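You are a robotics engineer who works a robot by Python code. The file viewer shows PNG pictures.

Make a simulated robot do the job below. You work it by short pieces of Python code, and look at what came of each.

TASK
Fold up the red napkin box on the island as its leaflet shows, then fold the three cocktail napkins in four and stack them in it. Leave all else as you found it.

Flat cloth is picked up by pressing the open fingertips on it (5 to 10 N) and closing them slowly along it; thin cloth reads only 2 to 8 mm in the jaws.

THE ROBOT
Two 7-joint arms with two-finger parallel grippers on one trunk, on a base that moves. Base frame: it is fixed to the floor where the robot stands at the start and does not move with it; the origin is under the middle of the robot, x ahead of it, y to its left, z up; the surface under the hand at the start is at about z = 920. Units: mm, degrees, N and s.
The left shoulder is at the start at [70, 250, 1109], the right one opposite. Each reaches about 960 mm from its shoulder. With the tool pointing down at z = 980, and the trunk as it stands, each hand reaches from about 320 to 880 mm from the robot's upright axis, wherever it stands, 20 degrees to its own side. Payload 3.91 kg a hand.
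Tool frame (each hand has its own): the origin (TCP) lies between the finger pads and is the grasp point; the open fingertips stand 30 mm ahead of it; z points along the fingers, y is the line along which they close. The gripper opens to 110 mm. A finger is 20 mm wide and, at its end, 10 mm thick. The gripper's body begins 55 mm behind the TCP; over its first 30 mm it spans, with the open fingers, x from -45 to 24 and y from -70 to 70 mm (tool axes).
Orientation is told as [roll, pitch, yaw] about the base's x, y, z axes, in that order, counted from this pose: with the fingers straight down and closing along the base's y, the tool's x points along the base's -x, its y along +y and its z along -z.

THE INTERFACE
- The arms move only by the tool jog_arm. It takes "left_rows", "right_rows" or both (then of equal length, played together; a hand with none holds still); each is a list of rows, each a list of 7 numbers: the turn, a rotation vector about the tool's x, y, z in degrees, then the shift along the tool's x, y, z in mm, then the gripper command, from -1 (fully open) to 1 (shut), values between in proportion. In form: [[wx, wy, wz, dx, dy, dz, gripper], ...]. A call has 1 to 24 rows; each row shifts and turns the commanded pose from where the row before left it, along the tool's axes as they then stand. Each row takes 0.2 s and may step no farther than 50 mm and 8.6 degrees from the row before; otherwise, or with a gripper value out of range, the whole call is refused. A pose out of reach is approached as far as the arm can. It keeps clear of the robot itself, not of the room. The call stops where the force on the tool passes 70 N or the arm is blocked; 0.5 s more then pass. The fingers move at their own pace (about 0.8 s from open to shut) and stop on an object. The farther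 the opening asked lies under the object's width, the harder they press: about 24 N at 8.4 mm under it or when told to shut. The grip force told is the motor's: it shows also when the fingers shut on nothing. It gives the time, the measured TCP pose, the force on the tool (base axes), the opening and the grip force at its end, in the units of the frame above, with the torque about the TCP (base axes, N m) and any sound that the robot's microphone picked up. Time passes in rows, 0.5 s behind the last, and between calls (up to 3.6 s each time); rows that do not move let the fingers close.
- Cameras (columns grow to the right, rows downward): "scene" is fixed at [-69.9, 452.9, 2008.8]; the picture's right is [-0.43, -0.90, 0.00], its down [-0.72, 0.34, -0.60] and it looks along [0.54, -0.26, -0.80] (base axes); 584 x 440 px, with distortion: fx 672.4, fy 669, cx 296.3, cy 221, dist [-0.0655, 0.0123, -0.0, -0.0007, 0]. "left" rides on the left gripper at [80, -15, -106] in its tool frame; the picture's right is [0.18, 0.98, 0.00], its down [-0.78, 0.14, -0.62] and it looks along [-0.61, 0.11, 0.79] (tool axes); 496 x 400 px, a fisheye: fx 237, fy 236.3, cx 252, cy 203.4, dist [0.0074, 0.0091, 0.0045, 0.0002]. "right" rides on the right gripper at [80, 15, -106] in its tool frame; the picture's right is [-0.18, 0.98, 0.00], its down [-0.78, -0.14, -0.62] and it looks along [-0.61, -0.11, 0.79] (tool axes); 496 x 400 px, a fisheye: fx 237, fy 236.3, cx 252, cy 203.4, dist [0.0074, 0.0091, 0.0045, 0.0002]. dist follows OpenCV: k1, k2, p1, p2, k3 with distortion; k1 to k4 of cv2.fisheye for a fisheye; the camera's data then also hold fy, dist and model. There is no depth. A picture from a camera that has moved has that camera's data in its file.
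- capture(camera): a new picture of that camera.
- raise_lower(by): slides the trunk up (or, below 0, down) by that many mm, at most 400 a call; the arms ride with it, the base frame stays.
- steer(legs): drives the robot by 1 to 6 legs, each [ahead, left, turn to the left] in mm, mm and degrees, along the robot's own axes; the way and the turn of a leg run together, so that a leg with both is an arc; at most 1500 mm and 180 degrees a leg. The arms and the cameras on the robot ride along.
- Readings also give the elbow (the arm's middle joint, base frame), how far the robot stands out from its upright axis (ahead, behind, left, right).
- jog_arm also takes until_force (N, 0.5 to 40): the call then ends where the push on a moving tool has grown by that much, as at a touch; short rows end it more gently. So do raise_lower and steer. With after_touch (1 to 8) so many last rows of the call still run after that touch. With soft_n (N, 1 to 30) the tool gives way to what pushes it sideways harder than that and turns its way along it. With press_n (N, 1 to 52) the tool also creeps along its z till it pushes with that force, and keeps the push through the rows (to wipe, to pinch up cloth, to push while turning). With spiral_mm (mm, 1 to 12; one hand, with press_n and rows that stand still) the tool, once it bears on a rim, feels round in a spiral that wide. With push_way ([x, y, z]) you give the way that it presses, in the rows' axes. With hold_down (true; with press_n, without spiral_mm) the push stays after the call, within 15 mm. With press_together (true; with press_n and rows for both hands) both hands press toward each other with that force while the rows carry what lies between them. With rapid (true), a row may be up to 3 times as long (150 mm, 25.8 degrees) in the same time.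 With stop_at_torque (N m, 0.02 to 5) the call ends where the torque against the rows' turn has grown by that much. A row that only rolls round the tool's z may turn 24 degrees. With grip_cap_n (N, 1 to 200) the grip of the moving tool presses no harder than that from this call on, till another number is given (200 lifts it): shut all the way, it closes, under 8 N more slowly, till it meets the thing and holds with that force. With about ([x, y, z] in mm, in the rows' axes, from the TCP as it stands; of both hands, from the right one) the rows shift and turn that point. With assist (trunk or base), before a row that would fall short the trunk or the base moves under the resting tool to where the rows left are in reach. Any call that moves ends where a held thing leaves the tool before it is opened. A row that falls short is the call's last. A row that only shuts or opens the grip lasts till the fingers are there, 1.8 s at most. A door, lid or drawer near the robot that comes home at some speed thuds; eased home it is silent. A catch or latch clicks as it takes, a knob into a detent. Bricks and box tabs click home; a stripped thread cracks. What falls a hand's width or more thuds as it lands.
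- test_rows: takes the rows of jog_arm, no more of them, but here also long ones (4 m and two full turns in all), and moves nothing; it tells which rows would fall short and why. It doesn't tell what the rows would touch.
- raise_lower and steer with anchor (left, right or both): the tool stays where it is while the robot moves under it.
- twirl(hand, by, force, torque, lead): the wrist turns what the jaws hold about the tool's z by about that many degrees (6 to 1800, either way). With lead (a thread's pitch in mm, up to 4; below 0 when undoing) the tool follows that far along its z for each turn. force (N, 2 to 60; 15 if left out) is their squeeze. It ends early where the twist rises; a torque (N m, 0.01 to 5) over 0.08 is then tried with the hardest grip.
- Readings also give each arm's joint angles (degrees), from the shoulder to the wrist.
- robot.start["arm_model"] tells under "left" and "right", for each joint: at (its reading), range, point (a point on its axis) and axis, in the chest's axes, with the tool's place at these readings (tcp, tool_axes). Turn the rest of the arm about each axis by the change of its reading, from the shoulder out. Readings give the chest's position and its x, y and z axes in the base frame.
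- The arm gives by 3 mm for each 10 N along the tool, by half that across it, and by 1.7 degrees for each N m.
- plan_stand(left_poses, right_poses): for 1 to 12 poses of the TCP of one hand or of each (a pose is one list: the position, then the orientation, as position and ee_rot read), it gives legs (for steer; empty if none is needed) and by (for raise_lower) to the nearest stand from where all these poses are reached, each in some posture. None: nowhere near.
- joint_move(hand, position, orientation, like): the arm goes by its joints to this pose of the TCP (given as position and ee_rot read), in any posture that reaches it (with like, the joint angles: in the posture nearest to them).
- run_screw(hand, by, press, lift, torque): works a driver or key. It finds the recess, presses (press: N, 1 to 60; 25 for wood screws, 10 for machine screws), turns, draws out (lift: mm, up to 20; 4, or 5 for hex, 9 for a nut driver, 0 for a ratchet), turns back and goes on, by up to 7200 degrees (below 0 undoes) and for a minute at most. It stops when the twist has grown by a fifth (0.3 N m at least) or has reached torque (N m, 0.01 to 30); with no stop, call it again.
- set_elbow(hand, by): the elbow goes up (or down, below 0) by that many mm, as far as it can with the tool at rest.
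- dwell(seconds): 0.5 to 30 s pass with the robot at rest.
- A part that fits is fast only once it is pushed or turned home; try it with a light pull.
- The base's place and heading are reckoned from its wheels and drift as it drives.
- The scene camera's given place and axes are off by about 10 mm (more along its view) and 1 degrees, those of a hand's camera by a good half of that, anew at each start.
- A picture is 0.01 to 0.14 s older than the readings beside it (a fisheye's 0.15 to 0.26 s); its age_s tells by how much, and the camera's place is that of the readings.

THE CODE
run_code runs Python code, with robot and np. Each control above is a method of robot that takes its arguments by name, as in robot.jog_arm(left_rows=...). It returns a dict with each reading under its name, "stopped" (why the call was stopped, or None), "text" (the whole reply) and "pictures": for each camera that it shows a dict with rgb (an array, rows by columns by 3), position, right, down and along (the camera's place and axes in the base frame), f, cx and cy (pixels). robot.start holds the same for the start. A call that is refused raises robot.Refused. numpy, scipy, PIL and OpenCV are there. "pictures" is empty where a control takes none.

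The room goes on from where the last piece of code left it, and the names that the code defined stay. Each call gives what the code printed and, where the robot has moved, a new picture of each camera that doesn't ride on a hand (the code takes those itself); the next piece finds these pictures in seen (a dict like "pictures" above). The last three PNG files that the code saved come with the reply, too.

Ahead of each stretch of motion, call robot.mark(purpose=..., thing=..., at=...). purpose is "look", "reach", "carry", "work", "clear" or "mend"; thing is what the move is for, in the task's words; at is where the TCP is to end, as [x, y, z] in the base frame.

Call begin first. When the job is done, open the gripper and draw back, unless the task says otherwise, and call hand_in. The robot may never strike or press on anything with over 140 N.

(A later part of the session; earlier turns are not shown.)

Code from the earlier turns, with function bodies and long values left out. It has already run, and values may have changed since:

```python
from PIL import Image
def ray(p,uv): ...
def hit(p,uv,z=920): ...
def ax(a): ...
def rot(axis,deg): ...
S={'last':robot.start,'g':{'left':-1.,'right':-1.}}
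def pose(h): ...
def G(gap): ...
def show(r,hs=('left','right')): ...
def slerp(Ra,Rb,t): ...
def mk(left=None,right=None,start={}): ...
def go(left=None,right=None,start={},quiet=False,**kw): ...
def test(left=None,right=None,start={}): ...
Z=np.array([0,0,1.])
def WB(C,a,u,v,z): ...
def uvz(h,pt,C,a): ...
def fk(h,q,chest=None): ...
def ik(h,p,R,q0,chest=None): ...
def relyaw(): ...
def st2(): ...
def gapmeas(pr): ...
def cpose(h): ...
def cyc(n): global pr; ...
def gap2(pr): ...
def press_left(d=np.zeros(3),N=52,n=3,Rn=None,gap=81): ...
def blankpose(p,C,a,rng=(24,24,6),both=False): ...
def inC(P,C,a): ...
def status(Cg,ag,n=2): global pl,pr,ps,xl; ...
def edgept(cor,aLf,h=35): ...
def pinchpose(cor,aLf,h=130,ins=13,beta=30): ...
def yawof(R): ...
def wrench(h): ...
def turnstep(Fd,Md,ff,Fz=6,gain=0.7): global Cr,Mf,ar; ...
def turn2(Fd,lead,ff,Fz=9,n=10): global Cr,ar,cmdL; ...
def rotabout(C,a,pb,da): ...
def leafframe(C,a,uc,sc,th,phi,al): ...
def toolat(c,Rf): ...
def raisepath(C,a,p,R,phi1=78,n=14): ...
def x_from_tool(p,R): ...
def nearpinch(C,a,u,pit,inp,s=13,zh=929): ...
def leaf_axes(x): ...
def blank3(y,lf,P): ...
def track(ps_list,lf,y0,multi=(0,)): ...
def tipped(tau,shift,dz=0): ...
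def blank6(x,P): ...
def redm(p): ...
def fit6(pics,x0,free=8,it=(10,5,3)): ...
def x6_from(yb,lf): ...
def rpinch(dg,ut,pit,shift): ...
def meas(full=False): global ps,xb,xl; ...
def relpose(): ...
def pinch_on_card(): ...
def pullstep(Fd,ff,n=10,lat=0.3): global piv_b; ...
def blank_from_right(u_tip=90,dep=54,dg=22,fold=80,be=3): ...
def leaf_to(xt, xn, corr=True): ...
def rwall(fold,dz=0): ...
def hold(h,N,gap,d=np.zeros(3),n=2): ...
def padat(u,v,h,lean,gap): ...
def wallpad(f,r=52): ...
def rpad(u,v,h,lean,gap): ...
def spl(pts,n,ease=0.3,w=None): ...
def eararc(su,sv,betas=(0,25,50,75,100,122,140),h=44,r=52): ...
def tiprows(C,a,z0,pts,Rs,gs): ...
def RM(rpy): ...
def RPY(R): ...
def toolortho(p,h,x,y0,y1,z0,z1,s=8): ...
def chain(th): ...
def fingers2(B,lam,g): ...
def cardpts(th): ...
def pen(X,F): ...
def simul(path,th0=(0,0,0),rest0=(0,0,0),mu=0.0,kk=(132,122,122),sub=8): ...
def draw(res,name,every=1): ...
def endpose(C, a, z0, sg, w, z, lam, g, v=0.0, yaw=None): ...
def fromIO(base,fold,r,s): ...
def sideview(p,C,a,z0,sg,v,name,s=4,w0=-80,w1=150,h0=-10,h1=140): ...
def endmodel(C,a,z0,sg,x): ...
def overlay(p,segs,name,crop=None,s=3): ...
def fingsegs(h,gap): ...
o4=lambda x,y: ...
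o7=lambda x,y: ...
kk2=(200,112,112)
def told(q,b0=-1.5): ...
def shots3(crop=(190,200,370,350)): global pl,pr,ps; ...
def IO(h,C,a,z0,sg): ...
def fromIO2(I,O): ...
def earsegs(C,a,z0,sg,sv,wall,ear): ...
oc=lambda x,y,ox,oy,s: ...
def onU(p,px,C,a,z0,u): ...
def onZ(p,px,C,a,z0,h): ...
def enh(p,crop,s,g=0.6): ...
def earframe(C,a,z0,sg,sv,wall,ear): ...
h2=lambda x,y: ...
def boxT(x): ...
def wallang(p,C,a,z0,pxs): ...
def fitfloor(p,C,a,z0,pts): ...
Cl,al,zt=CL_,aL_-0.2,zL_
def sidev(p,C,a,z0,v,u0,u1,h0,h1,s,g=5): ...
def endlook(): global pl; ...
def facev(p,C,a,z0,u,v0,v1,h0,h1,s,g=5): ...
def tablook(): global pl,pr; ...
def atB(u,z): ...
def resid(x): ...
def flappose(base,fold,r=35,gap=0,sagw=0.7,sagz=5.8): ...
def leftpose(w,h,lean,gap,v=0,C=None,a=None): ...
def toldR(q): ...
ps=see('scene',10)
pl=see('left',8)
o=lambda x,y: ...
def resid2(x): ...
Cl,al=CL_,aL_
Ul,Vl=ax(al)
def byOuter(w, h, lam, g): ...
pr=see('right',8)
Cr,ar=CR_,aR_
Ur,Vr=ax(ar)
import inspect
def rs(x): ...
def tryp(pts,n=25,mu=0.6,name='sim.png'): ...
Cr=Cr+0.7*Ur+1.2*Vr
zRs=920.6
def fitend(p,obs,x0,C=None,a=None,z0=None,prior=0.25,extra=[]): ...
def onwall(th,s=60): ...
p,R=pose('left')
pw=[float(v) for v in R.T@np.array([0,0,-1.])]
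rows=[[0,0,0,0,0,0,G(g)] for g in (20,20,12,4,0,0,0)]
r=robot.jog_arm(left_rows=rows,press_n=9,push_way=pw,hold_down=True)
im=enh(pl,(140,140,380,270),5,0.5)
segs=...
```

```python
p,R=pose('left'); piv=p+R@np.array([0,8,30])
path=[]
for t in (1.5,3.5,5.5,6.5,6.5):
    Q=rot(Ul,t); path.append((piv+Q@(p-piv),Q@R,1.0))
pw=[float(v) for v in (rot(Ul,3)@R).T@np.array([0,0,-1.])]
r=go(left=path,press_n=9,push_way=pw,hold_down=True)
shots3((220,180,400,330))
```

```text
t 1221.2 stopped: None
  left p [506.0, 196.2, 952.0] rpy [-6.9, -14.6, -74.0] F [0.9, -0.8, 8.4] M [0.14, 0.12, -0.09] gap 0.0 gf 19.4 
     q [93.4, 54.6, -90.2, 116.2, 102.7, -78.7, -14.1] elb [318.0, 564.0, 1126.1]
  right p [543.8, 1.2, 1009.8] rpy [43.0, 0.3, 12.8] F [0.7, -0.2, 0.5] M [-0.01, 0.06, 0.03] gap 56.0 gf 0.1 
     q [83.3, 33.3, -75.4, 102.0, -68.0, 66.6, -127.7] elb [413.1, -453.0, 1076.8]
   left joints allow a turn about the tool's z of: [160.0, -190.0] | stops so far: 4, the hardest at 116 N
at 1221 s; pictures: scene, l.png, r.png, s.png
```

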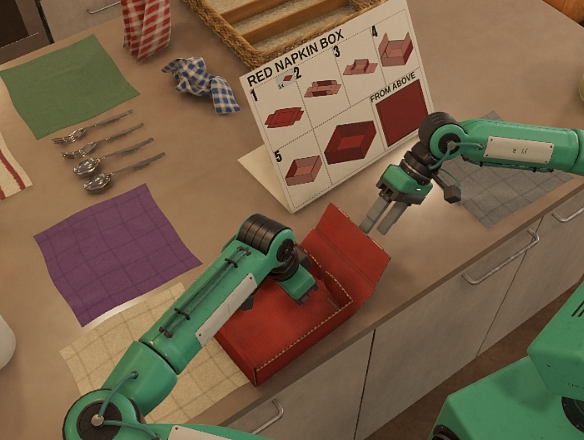

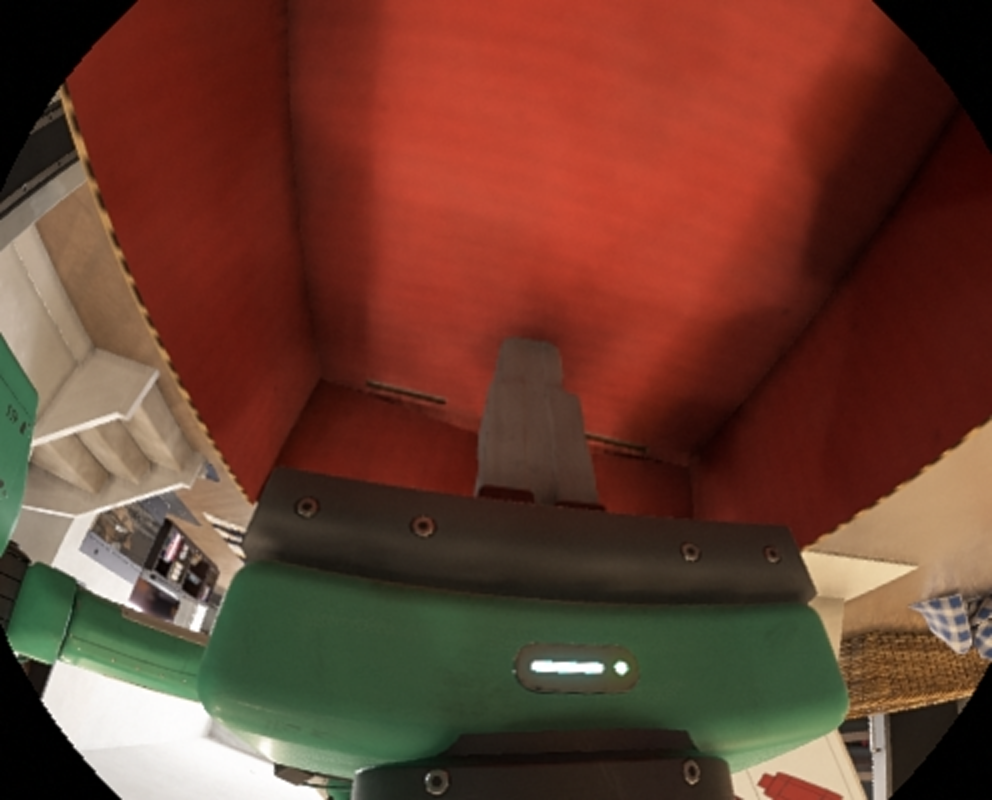

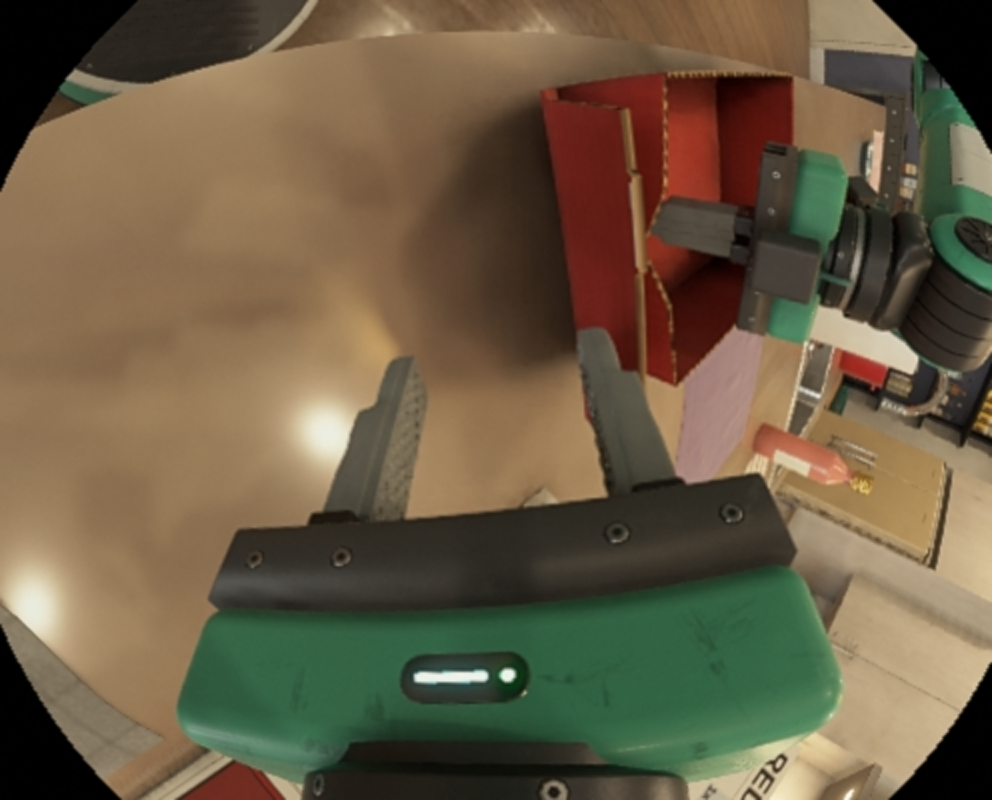

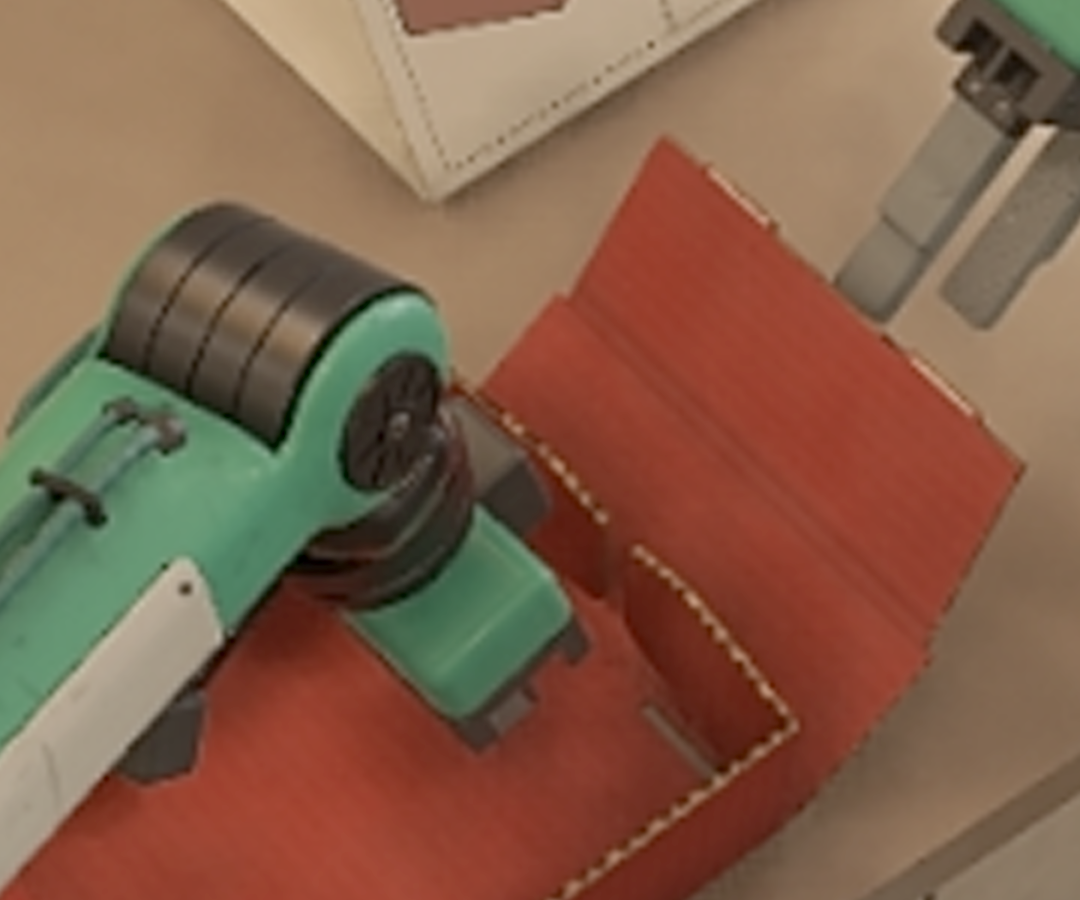

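```python
p0,R0_=cpose('left'); R1=RM([0,0,al-90]); t0=uvz('left',np.array([0,0,30]),Cl,al)
pts=spl([(t0[0],t0[1],t0[2]-zt),(-50,1,17),(0,1,22),(45,1,15),(55,1,6)],8,0.5)
Rs=[slerp(pose('left')[1],R1,min(1,t/0.8)) for t in np.arange(1,9)/8]
gs=[G(g) for g in (0,0,20,40,50,50,50,50)]
path=tiprows(Cl,al,zt,pts,Rs,gs)
robot.mark(purpose='reach',thing='floor of the red napkin box, to hold it down',at=[float(v) for v in path[-1][0]])
r=go(left=path,start={'left':(p0,R0_)},quiet=True)
r=robot.jog_arm(left_rows=[[0,0,0,0,0,0,G(50)]]*6,press_n=28,hold_down=True); S['last']=r; show(r)
shots3((220,180,400,330))
```

```text
t 1224.9 stopped: None
  left p [476.7, 301.0, 950.6] rpy [-0.1, 0.3, -76.2] F [-0.3, 3.3, 28.5] M [0.06, 0.33, -0.02] gap 49.8 gf 0.8 
     q [97.0, 64.3, -93.4, 121.9, 94.1, -91.1, -18.6] elb [259.9, 602.0, 1135.1]
  right p [543.1, 1.1, 1009.6] rpy [43.0, 0.2, 12.8] F [0.8, -0.4, 0.3] M [0.02, 0.07, 0.04] gap 56.0 gf 0.0 
     q [83.2, 33.2, -75.5, 101.9, -68.0, 66.6, -127.9] elb [413.1, -453.2, 1076.1]
   left joints allow a turn about the tool's z of: [150.0, -190.0] | stops so far: 4, the hardest at 116 N
at 1225 s; pictures: scene, l.png, r.png, s.png
```

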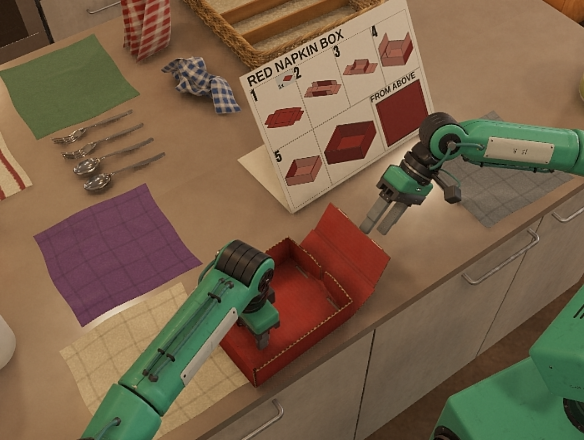

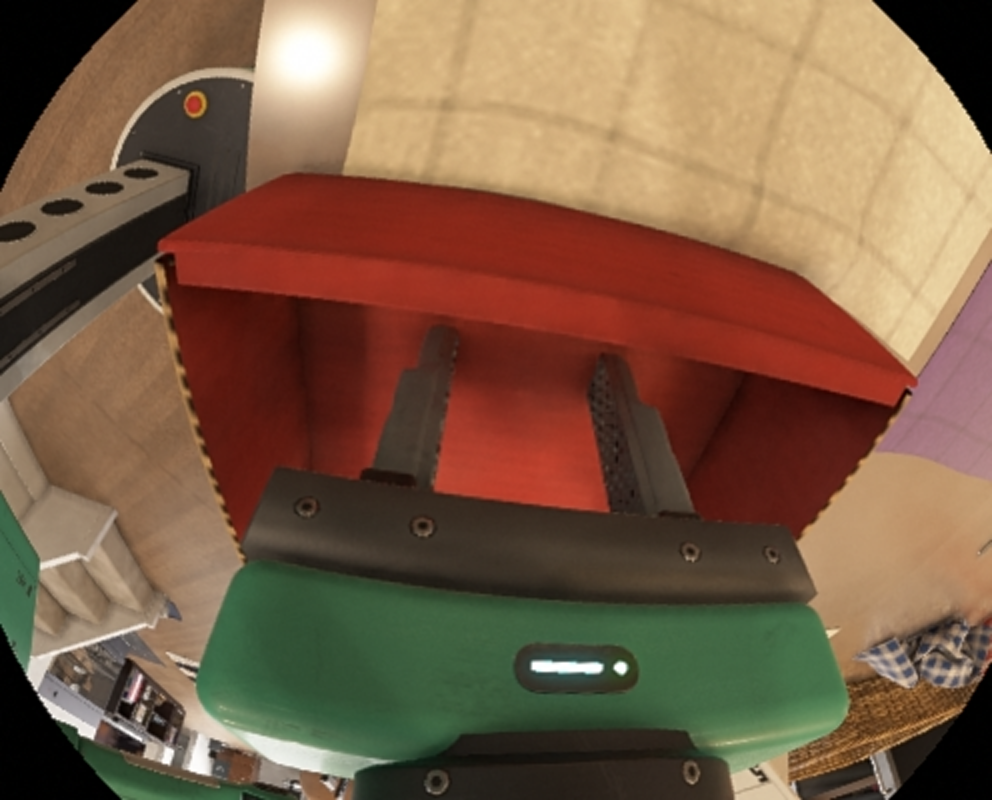

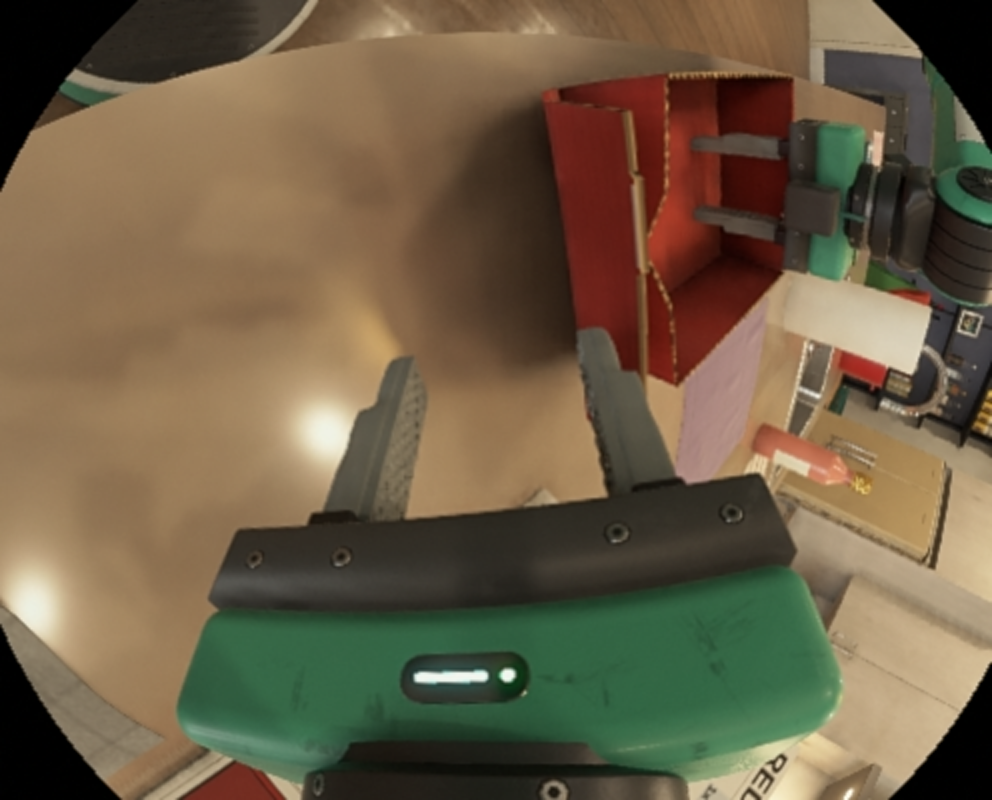

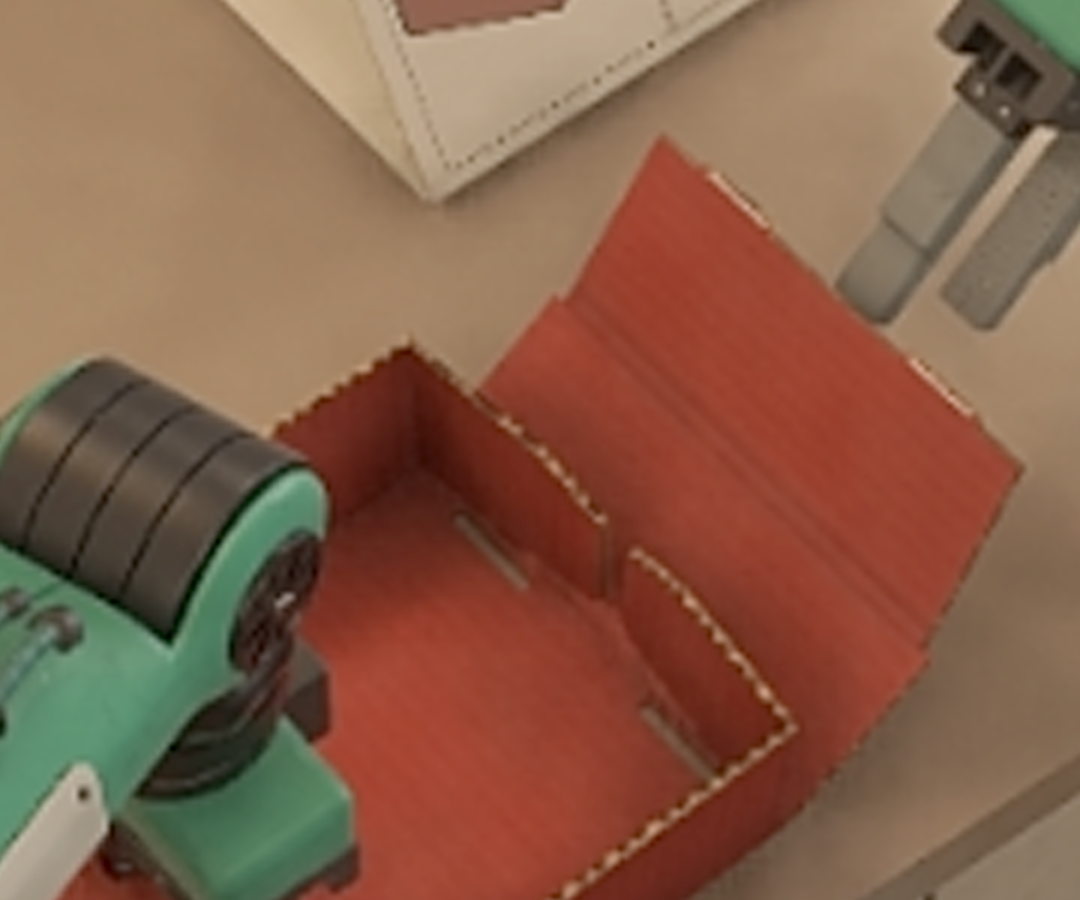

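```python
x=fitend(pr,[((1,-86.5,0),h2(545,90)),((3,-79.5,0),h2(627,111)),((3,-60,3.3),h2(638,176)),((3,-30,3.3),h2(643,270))],(38,22))
way=[(97,93,43,56),(62,101,48,58),(35,103,54,60),fromIO(56,97,46,53),fromIO(72,101,46,51),fromIO(86,112,47,47)]
print(np.round(way,1))
pp=spl(way,20,0.0)
res=simul(np.r_[[way[0]],pp],th0=(37,11,11),rest0=(41,12,12),mu=0.6,kk=kk2,sub=5); draw(res,'sim.png')
res=simul(np.r_[[way[0]],pp],th0=(37,11,11),rest0=(38,12,12),mu=0.6,kk=(600,112,112),sub=5); draw(res,'sim2.png')
```

```text
du dv dz base fold [ 0.5 -0.  -0.4 36.8 24.2] res 1.0
[[ 97.   93.   43.   56. ]
 [ 62.  101.   48.   58. ]
 [ 35.  103.   54.   60. ]
 [-11.6  94.3  49.5  55.3]
 [-37.7  84.   32.1  54.8]
 [-56.6  61.9  12.5  52.9]]
at 1225 s; pictures: sim.png, sim2.png
```

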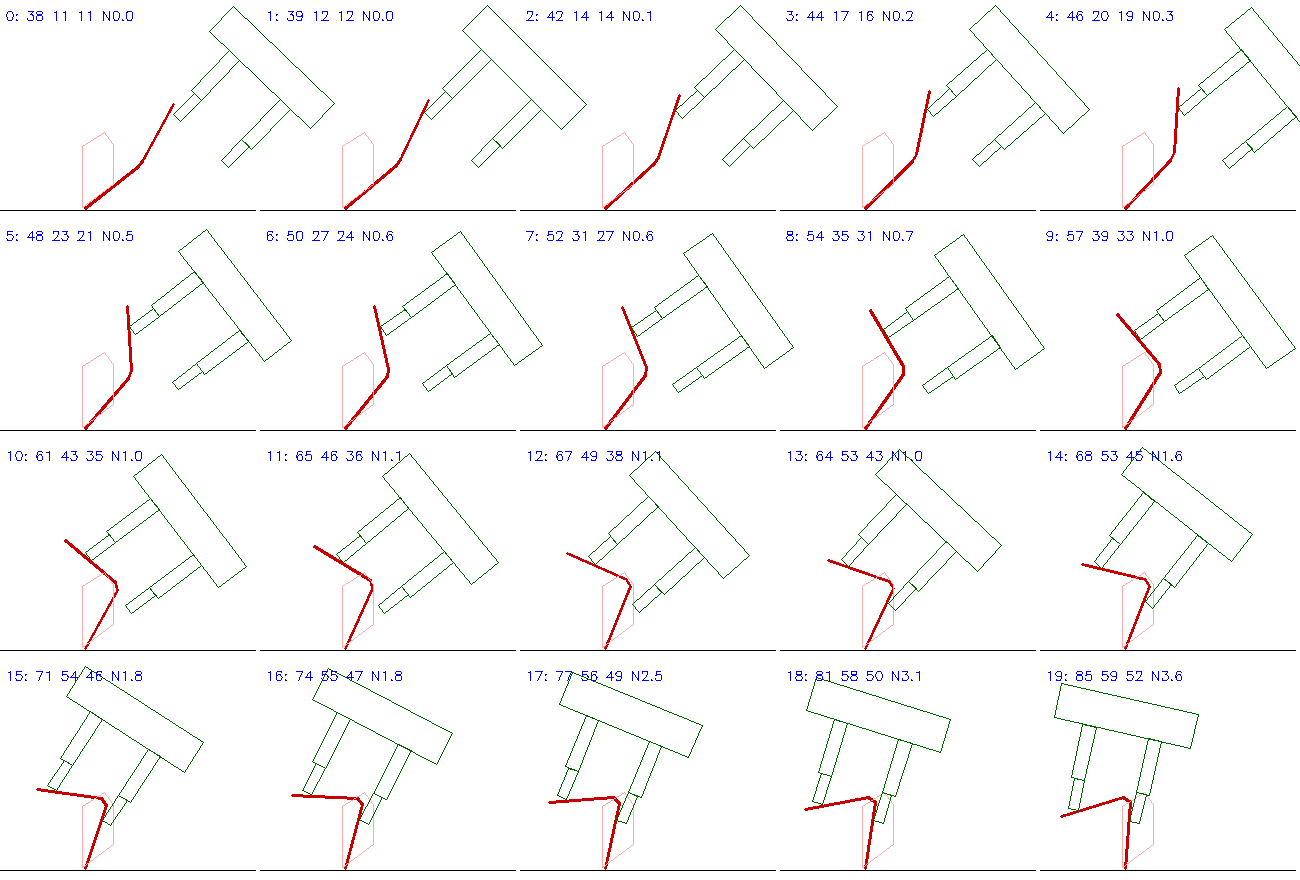

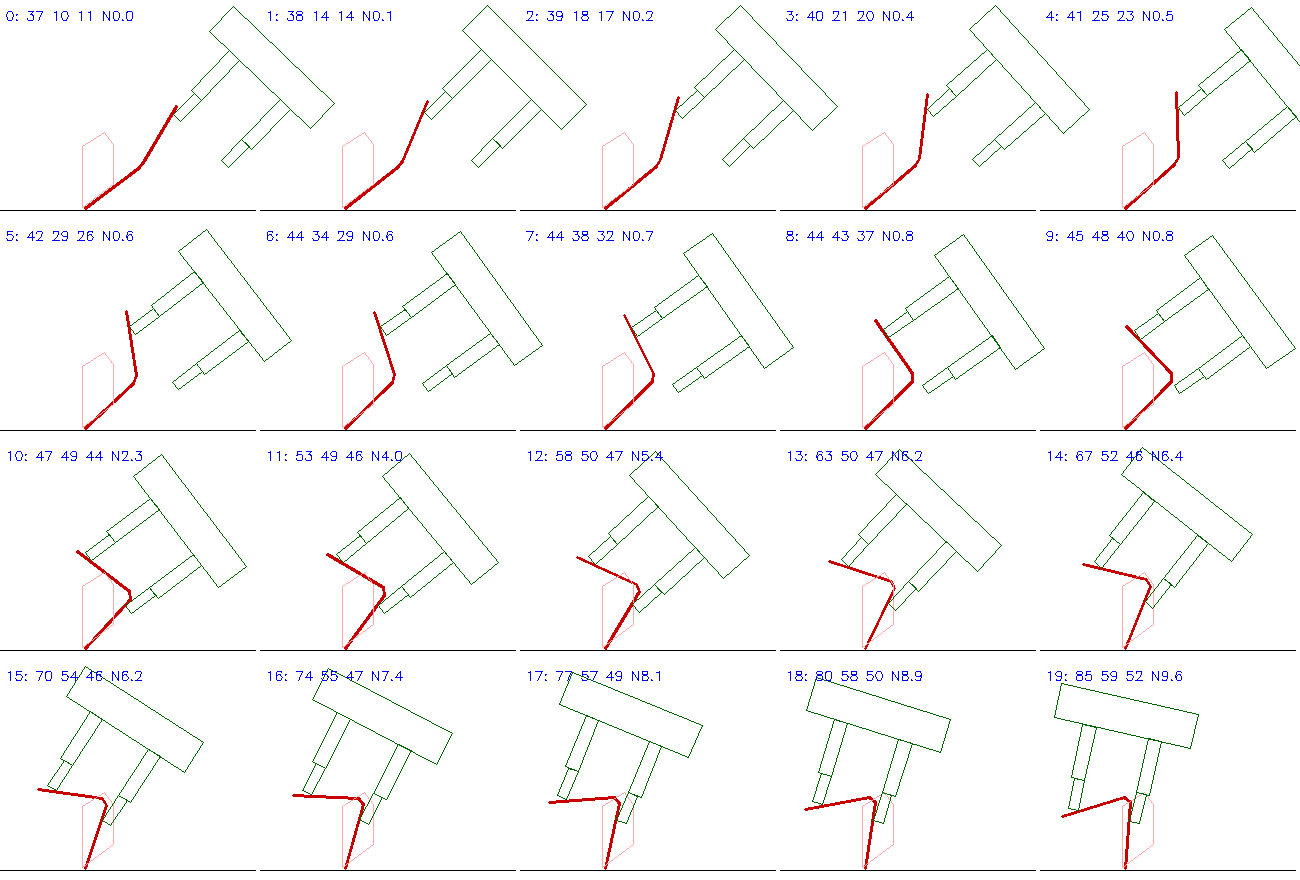

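```python
way=[(97,93,43,56),(78,91,45,57),(56,97,49,58),(32,101,54,60),fromIO(56,97,46,53),fromIO(72,101,46,51)]
pp=spl(way,22,0.3)
path=[endpose(Cr,ar,zRs,-1,q[0],q[1],q[2],q[3],v=0) for q in pp]
test(right=path)
robot.mark(purpose='work',thing='right end wall and inner flap of the red napkin box',at=[float(x) for x in path[-1][0]])
r=go(right=path)
shots3((220,180,400,330))
```

```text
every row is in reach
t 1229.7 stopped: None
  left p [476.7, 300.9, 950.6] rpy [-0.1, 0.2, -76.2] F [-0.1, 2.4, 27.4] M [0.03, 0.33, -0.02] gap 49.8 gf 0.5 
     q [97.0, 64.3, -93.4, 122.0, 94.0, -91.1, -18.6] elb [259.9, 602.0, 1135.1]
  right p [513.1, 133.1, 1012.3] rpy [32.0, -0.1, 13.0] F [0.9, -3.8, 4.0] M [0.11, 0.08, 0.03] gap 55.8 gf 0.0 
     q [91.7, 13.8, -83.0, 95.6, -75.9, 67.4, -112.6] elb [462.8, -326.0, 1126.9]
   right joints allow a turn about the tool's z of: [350.0, -60.0] | stops so far: 4, the hardest at 116 N
at 1230 s; pictures: scene, l.png, r.png, s.png
```

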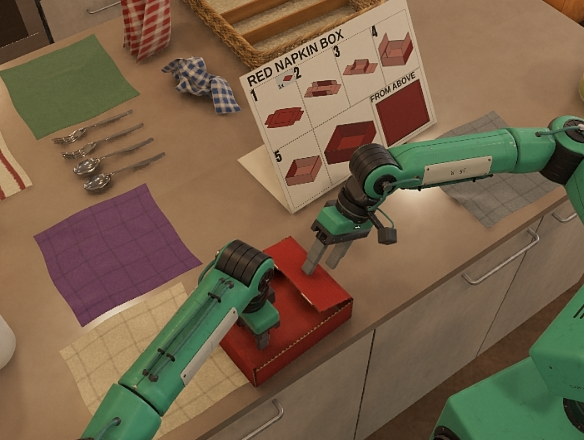

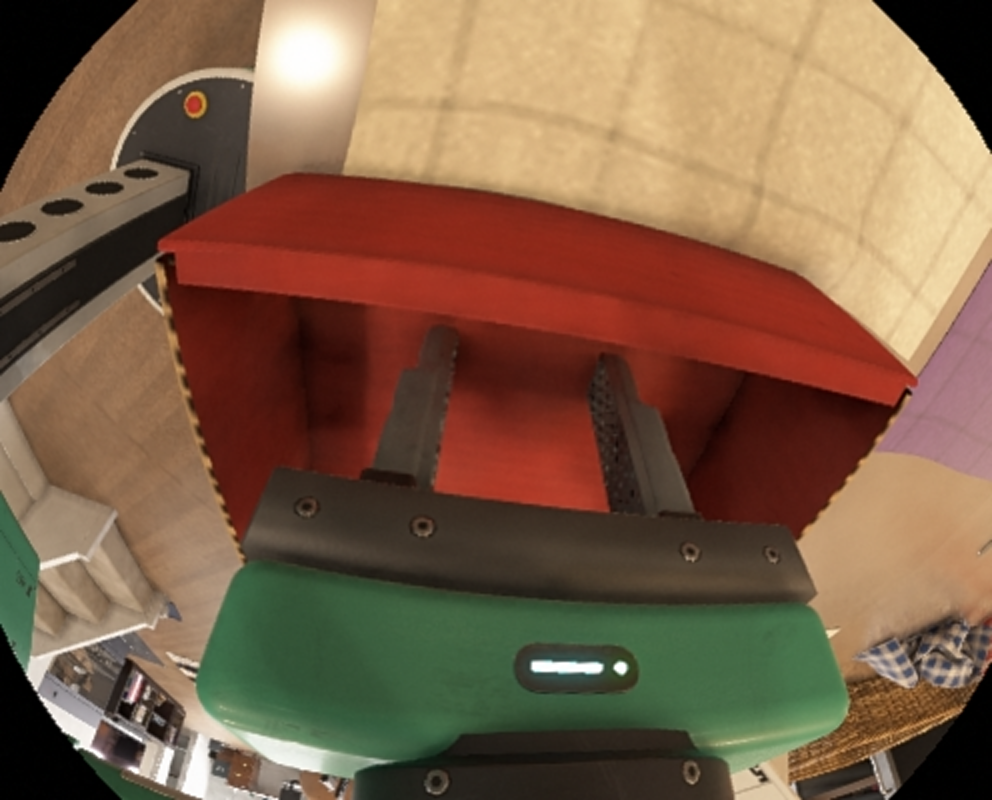

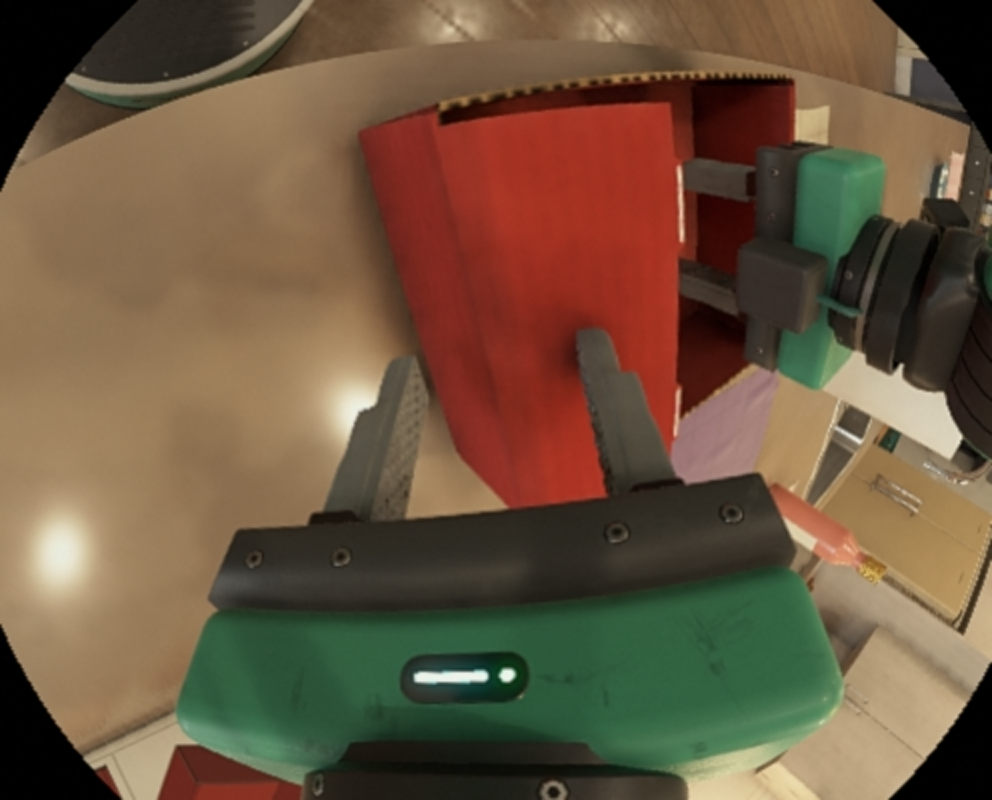

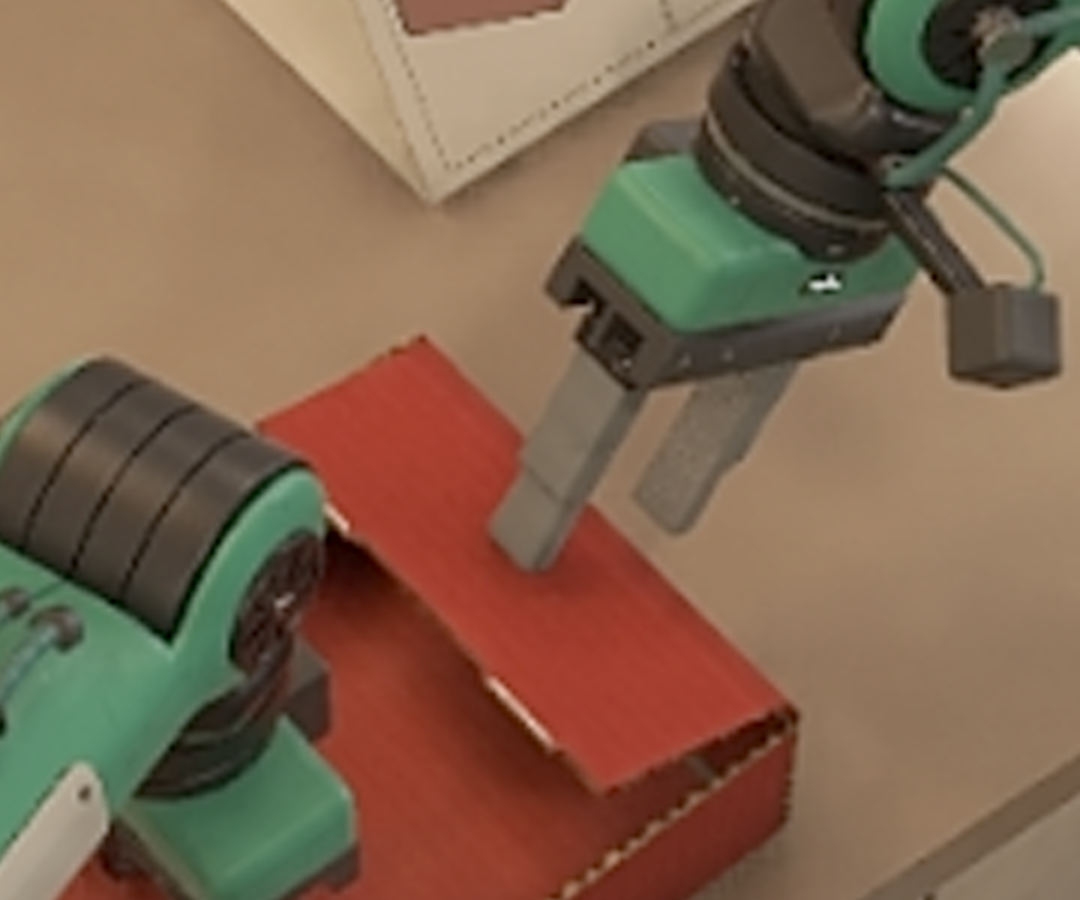

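```python
Image.fromarray(enh(pr,(165,25,405,265),4,0.7)).save('o2.png')
x=fitend(pr,[((3,-79.5,0),h2(670,105)),((3,-60,3.3),h2(683,163)),((3,-30,3.3),h2(684,240)),((3,30,3.3),h2(680,387)),((3,60,3.3),h2(677,435))],(88,90),extra=[((-109,-86.5,1),h2(361,132)),((-109,86.5,1),h2(458,452))],prior=0.1)
segs,W,P=endmodel(Cr+x[0]*Ur+x[1]*Vr,ar,zRs+x[2],-1,[0,0,0,x[3],x[4]/2,x[4]/2]); print(np.round(P,1))
overlay(pr,segs,'o.png',(165,25,405,265),4)
print(IO('right',Cr,ar,zRs,-1))
```

```text
du dv dz base fold [ 1.   0.7 -0.6 91.8 72.4] res 2.7
[[  0.    1.5]
 [ -2.1  68.1]
 [ -7.   74.4]
 [-69.3  91.9]]
[[-29.   81. ]
 [ 18.3  51.5]]
at 1230 s; pictures: o2.png, o.png
```

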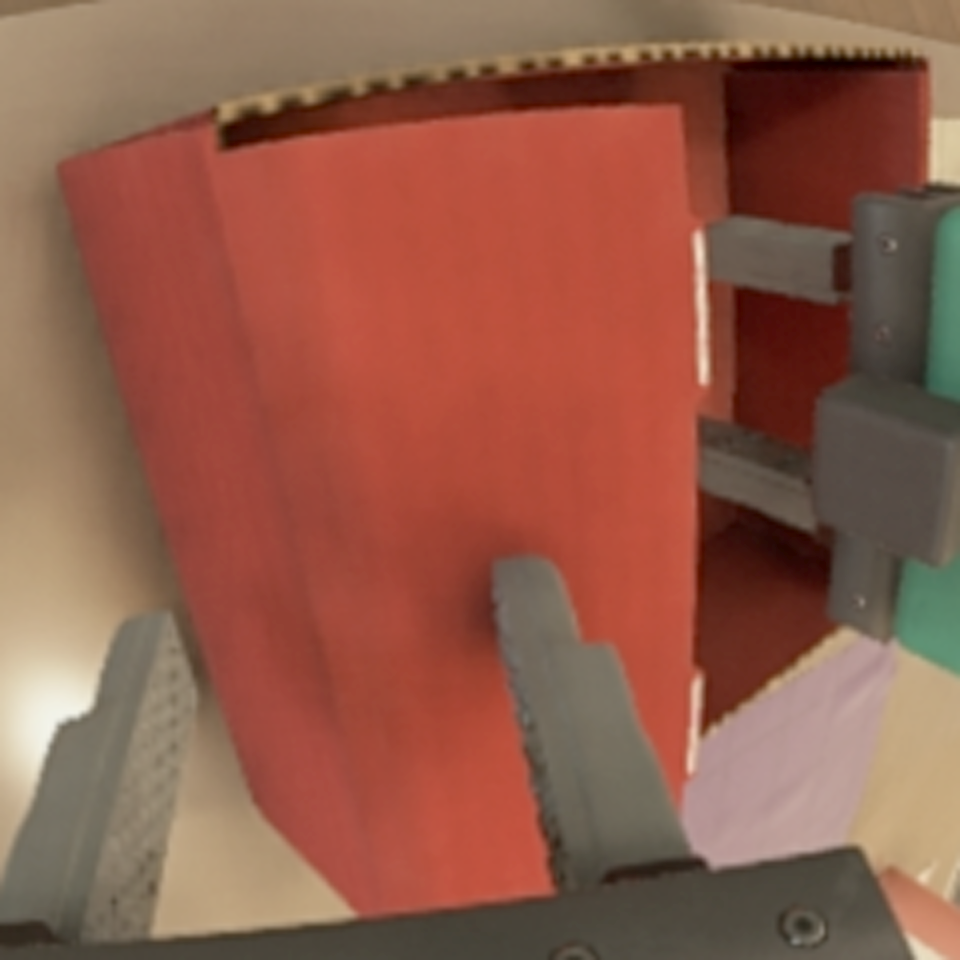

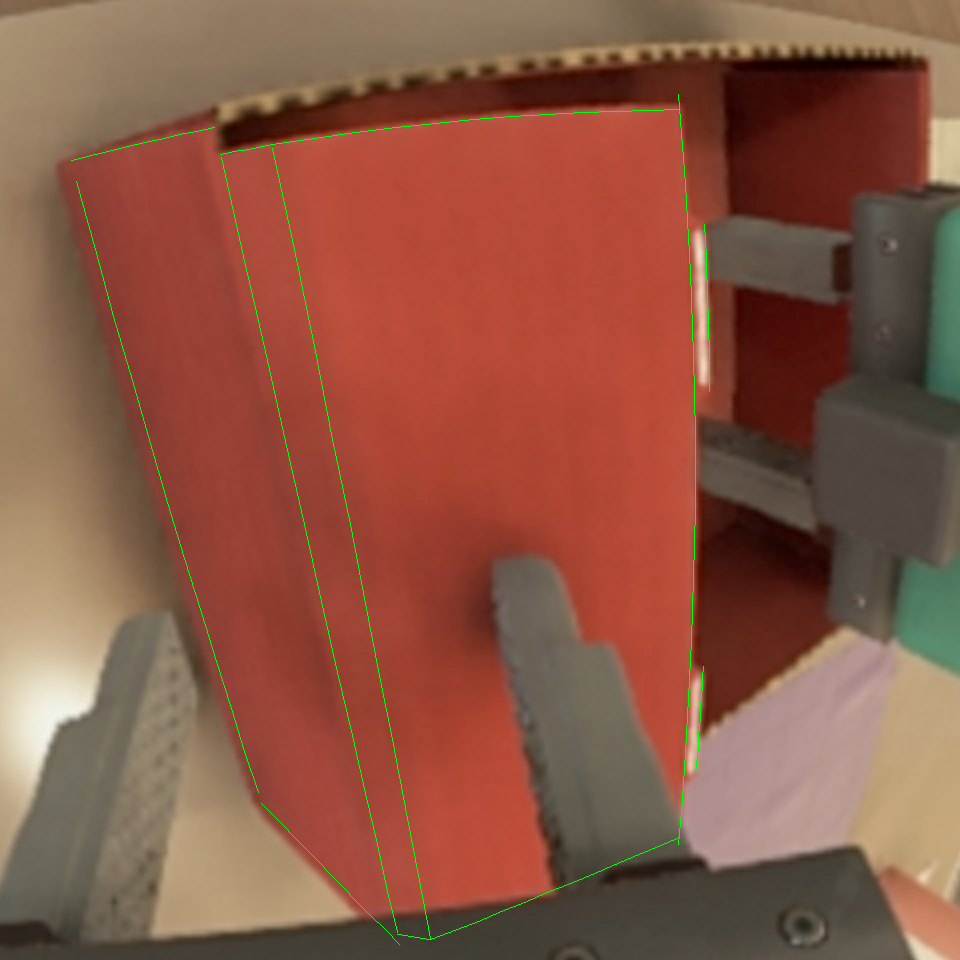

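```python
for nm,q in [('leaf foot L',(293.5,212.5)),('leaf foot back',(238,159)),('leaf foot R',(437,122))]:
    X=np.ravel(hit(ps,q,918)); print(nm,np.round(X),np.round([(X-Cr)@Ur,(X-Cr)@Vr]))
def seatpose(I,O,pitch,v,C=None,a=None,z0=None):
    # I,O: inner faces of inner / outer fingertip (w,h); pitch about U (top away)
    C=Cr if C is None else C; a=ar if a is None else a; z0=zRs if z0 is None else z0
    I=np.array(I,float);O=np.array(O,float); d=O-I; g=np.linalg.norm(d); lam=np.degrees(np.arctan2(-d[1],d[0])); c=(I+O)/2
    U_,V_=ax(a); R=rot(V_,lam)@rot(U_,pitch)@RM([0,0,a])
    return (WB(C,a,-(107.4+c[0]),v,z0+c[1])-30*R[:,2],R,G(g))
P_=seatpose((-9,22),(1,22),30,-13); print(P_)
rr=robot.test_rows(**mk(None,[P_])); print(rr['text'])
print(seatpose((-29,81),(18.3,51.5),0,0),pose('right'))
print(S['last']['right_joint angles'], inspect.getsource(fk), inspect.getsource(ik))
```

```text
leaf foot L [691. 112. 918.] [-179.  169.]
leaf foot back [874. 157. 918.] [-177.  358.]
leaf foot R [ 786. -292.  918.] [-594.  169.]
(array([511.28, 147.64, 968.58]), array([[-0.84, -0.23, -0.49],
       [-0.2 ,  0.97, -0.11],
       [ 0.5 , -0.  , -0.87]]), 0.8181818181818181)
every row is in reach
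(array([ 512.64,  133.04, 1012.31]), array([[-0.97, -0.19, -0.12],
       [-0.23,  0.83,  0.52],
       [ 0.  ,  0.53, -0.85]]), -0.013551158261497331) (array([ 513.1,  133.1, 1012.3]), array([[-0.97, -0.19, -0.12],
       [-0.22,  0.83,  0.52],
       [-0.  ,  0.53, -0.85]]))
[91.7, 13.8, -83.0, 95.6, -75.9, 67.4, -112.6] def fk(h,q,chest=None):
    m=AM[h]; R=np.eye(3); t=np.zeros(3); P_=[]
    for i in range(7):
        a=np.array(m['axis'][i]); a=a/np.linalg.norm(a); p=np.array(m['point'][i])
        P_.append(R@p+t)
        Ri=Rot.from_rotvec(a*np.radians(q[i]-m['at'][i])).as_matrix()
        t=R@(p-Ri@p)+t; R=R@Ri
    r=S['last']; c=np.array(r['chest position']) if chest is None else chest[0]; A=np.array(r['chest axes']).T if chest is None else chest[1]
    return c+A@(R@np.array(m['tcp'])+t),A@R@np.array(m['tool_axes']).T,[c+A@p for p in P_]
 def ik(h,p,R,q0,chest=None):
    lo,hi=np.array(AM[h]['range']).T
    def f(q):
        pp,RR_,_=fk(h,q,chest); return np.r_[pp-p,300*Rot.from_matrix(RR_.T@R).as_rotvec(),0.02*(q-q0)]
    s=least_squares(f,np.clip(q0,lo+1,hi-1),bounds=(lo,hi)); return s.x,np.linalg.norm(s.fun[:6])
at 1230 s; pictures: scene
```

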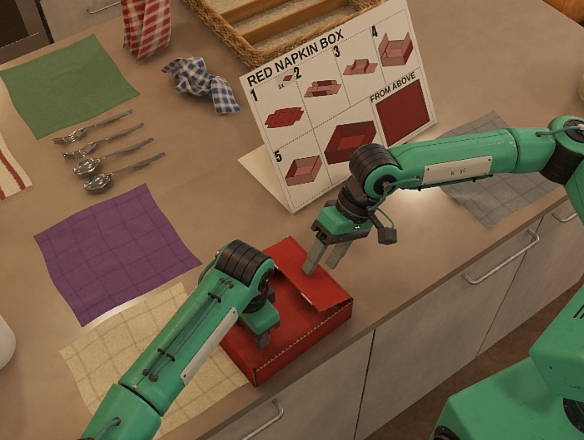

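```python
q0=np.array(S['last']['right_joint angles'])
uvh=lambda X:np.round([(X-Cr)@Ur,(X-Cr)@Vr,X[2]-918])
for nm,P_ in [('pitch30',seatpose((-9,22),(1,22),30,-13))]:
    q,e=ik('right',P_[0],P_[1],q0); print(np.round(q),e,[uvh(X) for X in fk('right',q)[2][3:]])
    piv=P_[0]+P_[1]@np.array([-45,0,-55]); Q=rot(Vr,-12); q,e=ik('right',piv+Q@(P_[0]-piv),Q@P_[1],q); print(np.round(q),e,[uvh(X) for X in fk('right',q)[2][3:]])
print([uvh(X) for X in fk('left',S['last']['left_joint angles'])[2][3:]])
# leaflet's top corners on its plane (leaning)
for lean in (15,20,25):
    n=np.cos(np.radians(lean))*Vr-np.sin(np.radians(lean))*Z; X0=Cr+169*Vr; X0=np.array([X0[0],X0[1],918.])
    out=[]
    for q in [(239.5,76.5)]:
        d=np.ravel(ray(ps,q)); o=ps['position']; X=o+d*((X0-o)@n)/(d@n); out.append(uvh(X))
    print(lean,out)
```

```text
[  92.   -8.  -90.   62.  -62.  106. -119.] 0.009741194148670227 [array([-403., -120.,  210.]), array([-315.,  -39.,  212.]), array([-103.,   97.,  215.]), array([-103.,   70.,  167.])]
[  94.  -13.  -94.   58.  -63.  113. -116.] 0.0013134371751478725 [array([-374., -121.,  223.]), array([-285.,  -40.,  221.]), array([-74.,  97., 212.]), array([-84.,  70., 165.])]
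[array([ 396., -141.,  218.]), array([291., -83., 221.]), array([ 53.,  -1., 225.]), array([ 53.,  -1., 170.])]
15 [array([-135.,  256.,  324.])]
20 [array([-149.,  278.,  301.])]
25 [array([-162.,  299.,  279.])]
at 1230 s; pictures: none, as the robot has not moved
```

```python
way=[(-29,81,0,18.3,51.5,0,0),(-42,76,0,9,52,0,0),(-49,66,0,4.5,50,0,0),(-48,56,0,3,47,2,0),(-41,43,0,2.5,39,8,-3),(-30,34,0,2,32,16,-7),(-19,29,0,2,29,24,-11)]
pp=spl(way,20,0.2)
path=[seatpose(q[0:2],q[3:5],q[5],q[6],z0=zRs-0.6) for q in pp]
test(right=path)
robot.mark(purpose='work',thing='right inner wall of the red napkin box',at=[float(x) for x in path[-1][0]])
r=go(right=path,start={'right':cpose('right')},until_force=16)
print(IO('right',Cr,ar,zRs,-1))
shots3((220,180,400,330))
```

```text
every row is in reach
t 1234.1 stopped: None
  left p [476.7, 300.9, 950.6] rpy [-0.1, 0.1, -76.2] F [-0.2, -0.1, 27.2] M [0.01, 0.33, 0.01] gap 49.8 gf 0.1 
     q [97.1, 64.2, -93.3, 122.1, 94.2, -91.1, -18.5] elb [261.1, 602.0, 1135.0]
  right p [511.0, 152.7, 980.4] rpy [0.5, 23.8, 13.6] F [4.7, 3.8, 6.3] M [0.31, -0.07, -0.03] gap 23.2 gf 5.3 
     q [96.5, -6.8, -92.4, 67.3, -61.7, 100.6, -117.6] elb [462.0, -182.0, 1156.1]
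   right joints allow a turn about the tool's z of: [260.0, -60.0] | stops so far: 4, the hardest at 116 N
[[-20.8  32.4]
 [  2.4  32.3]]
at 1234 s; pictures: scene, l.png, r.png, s.png
```

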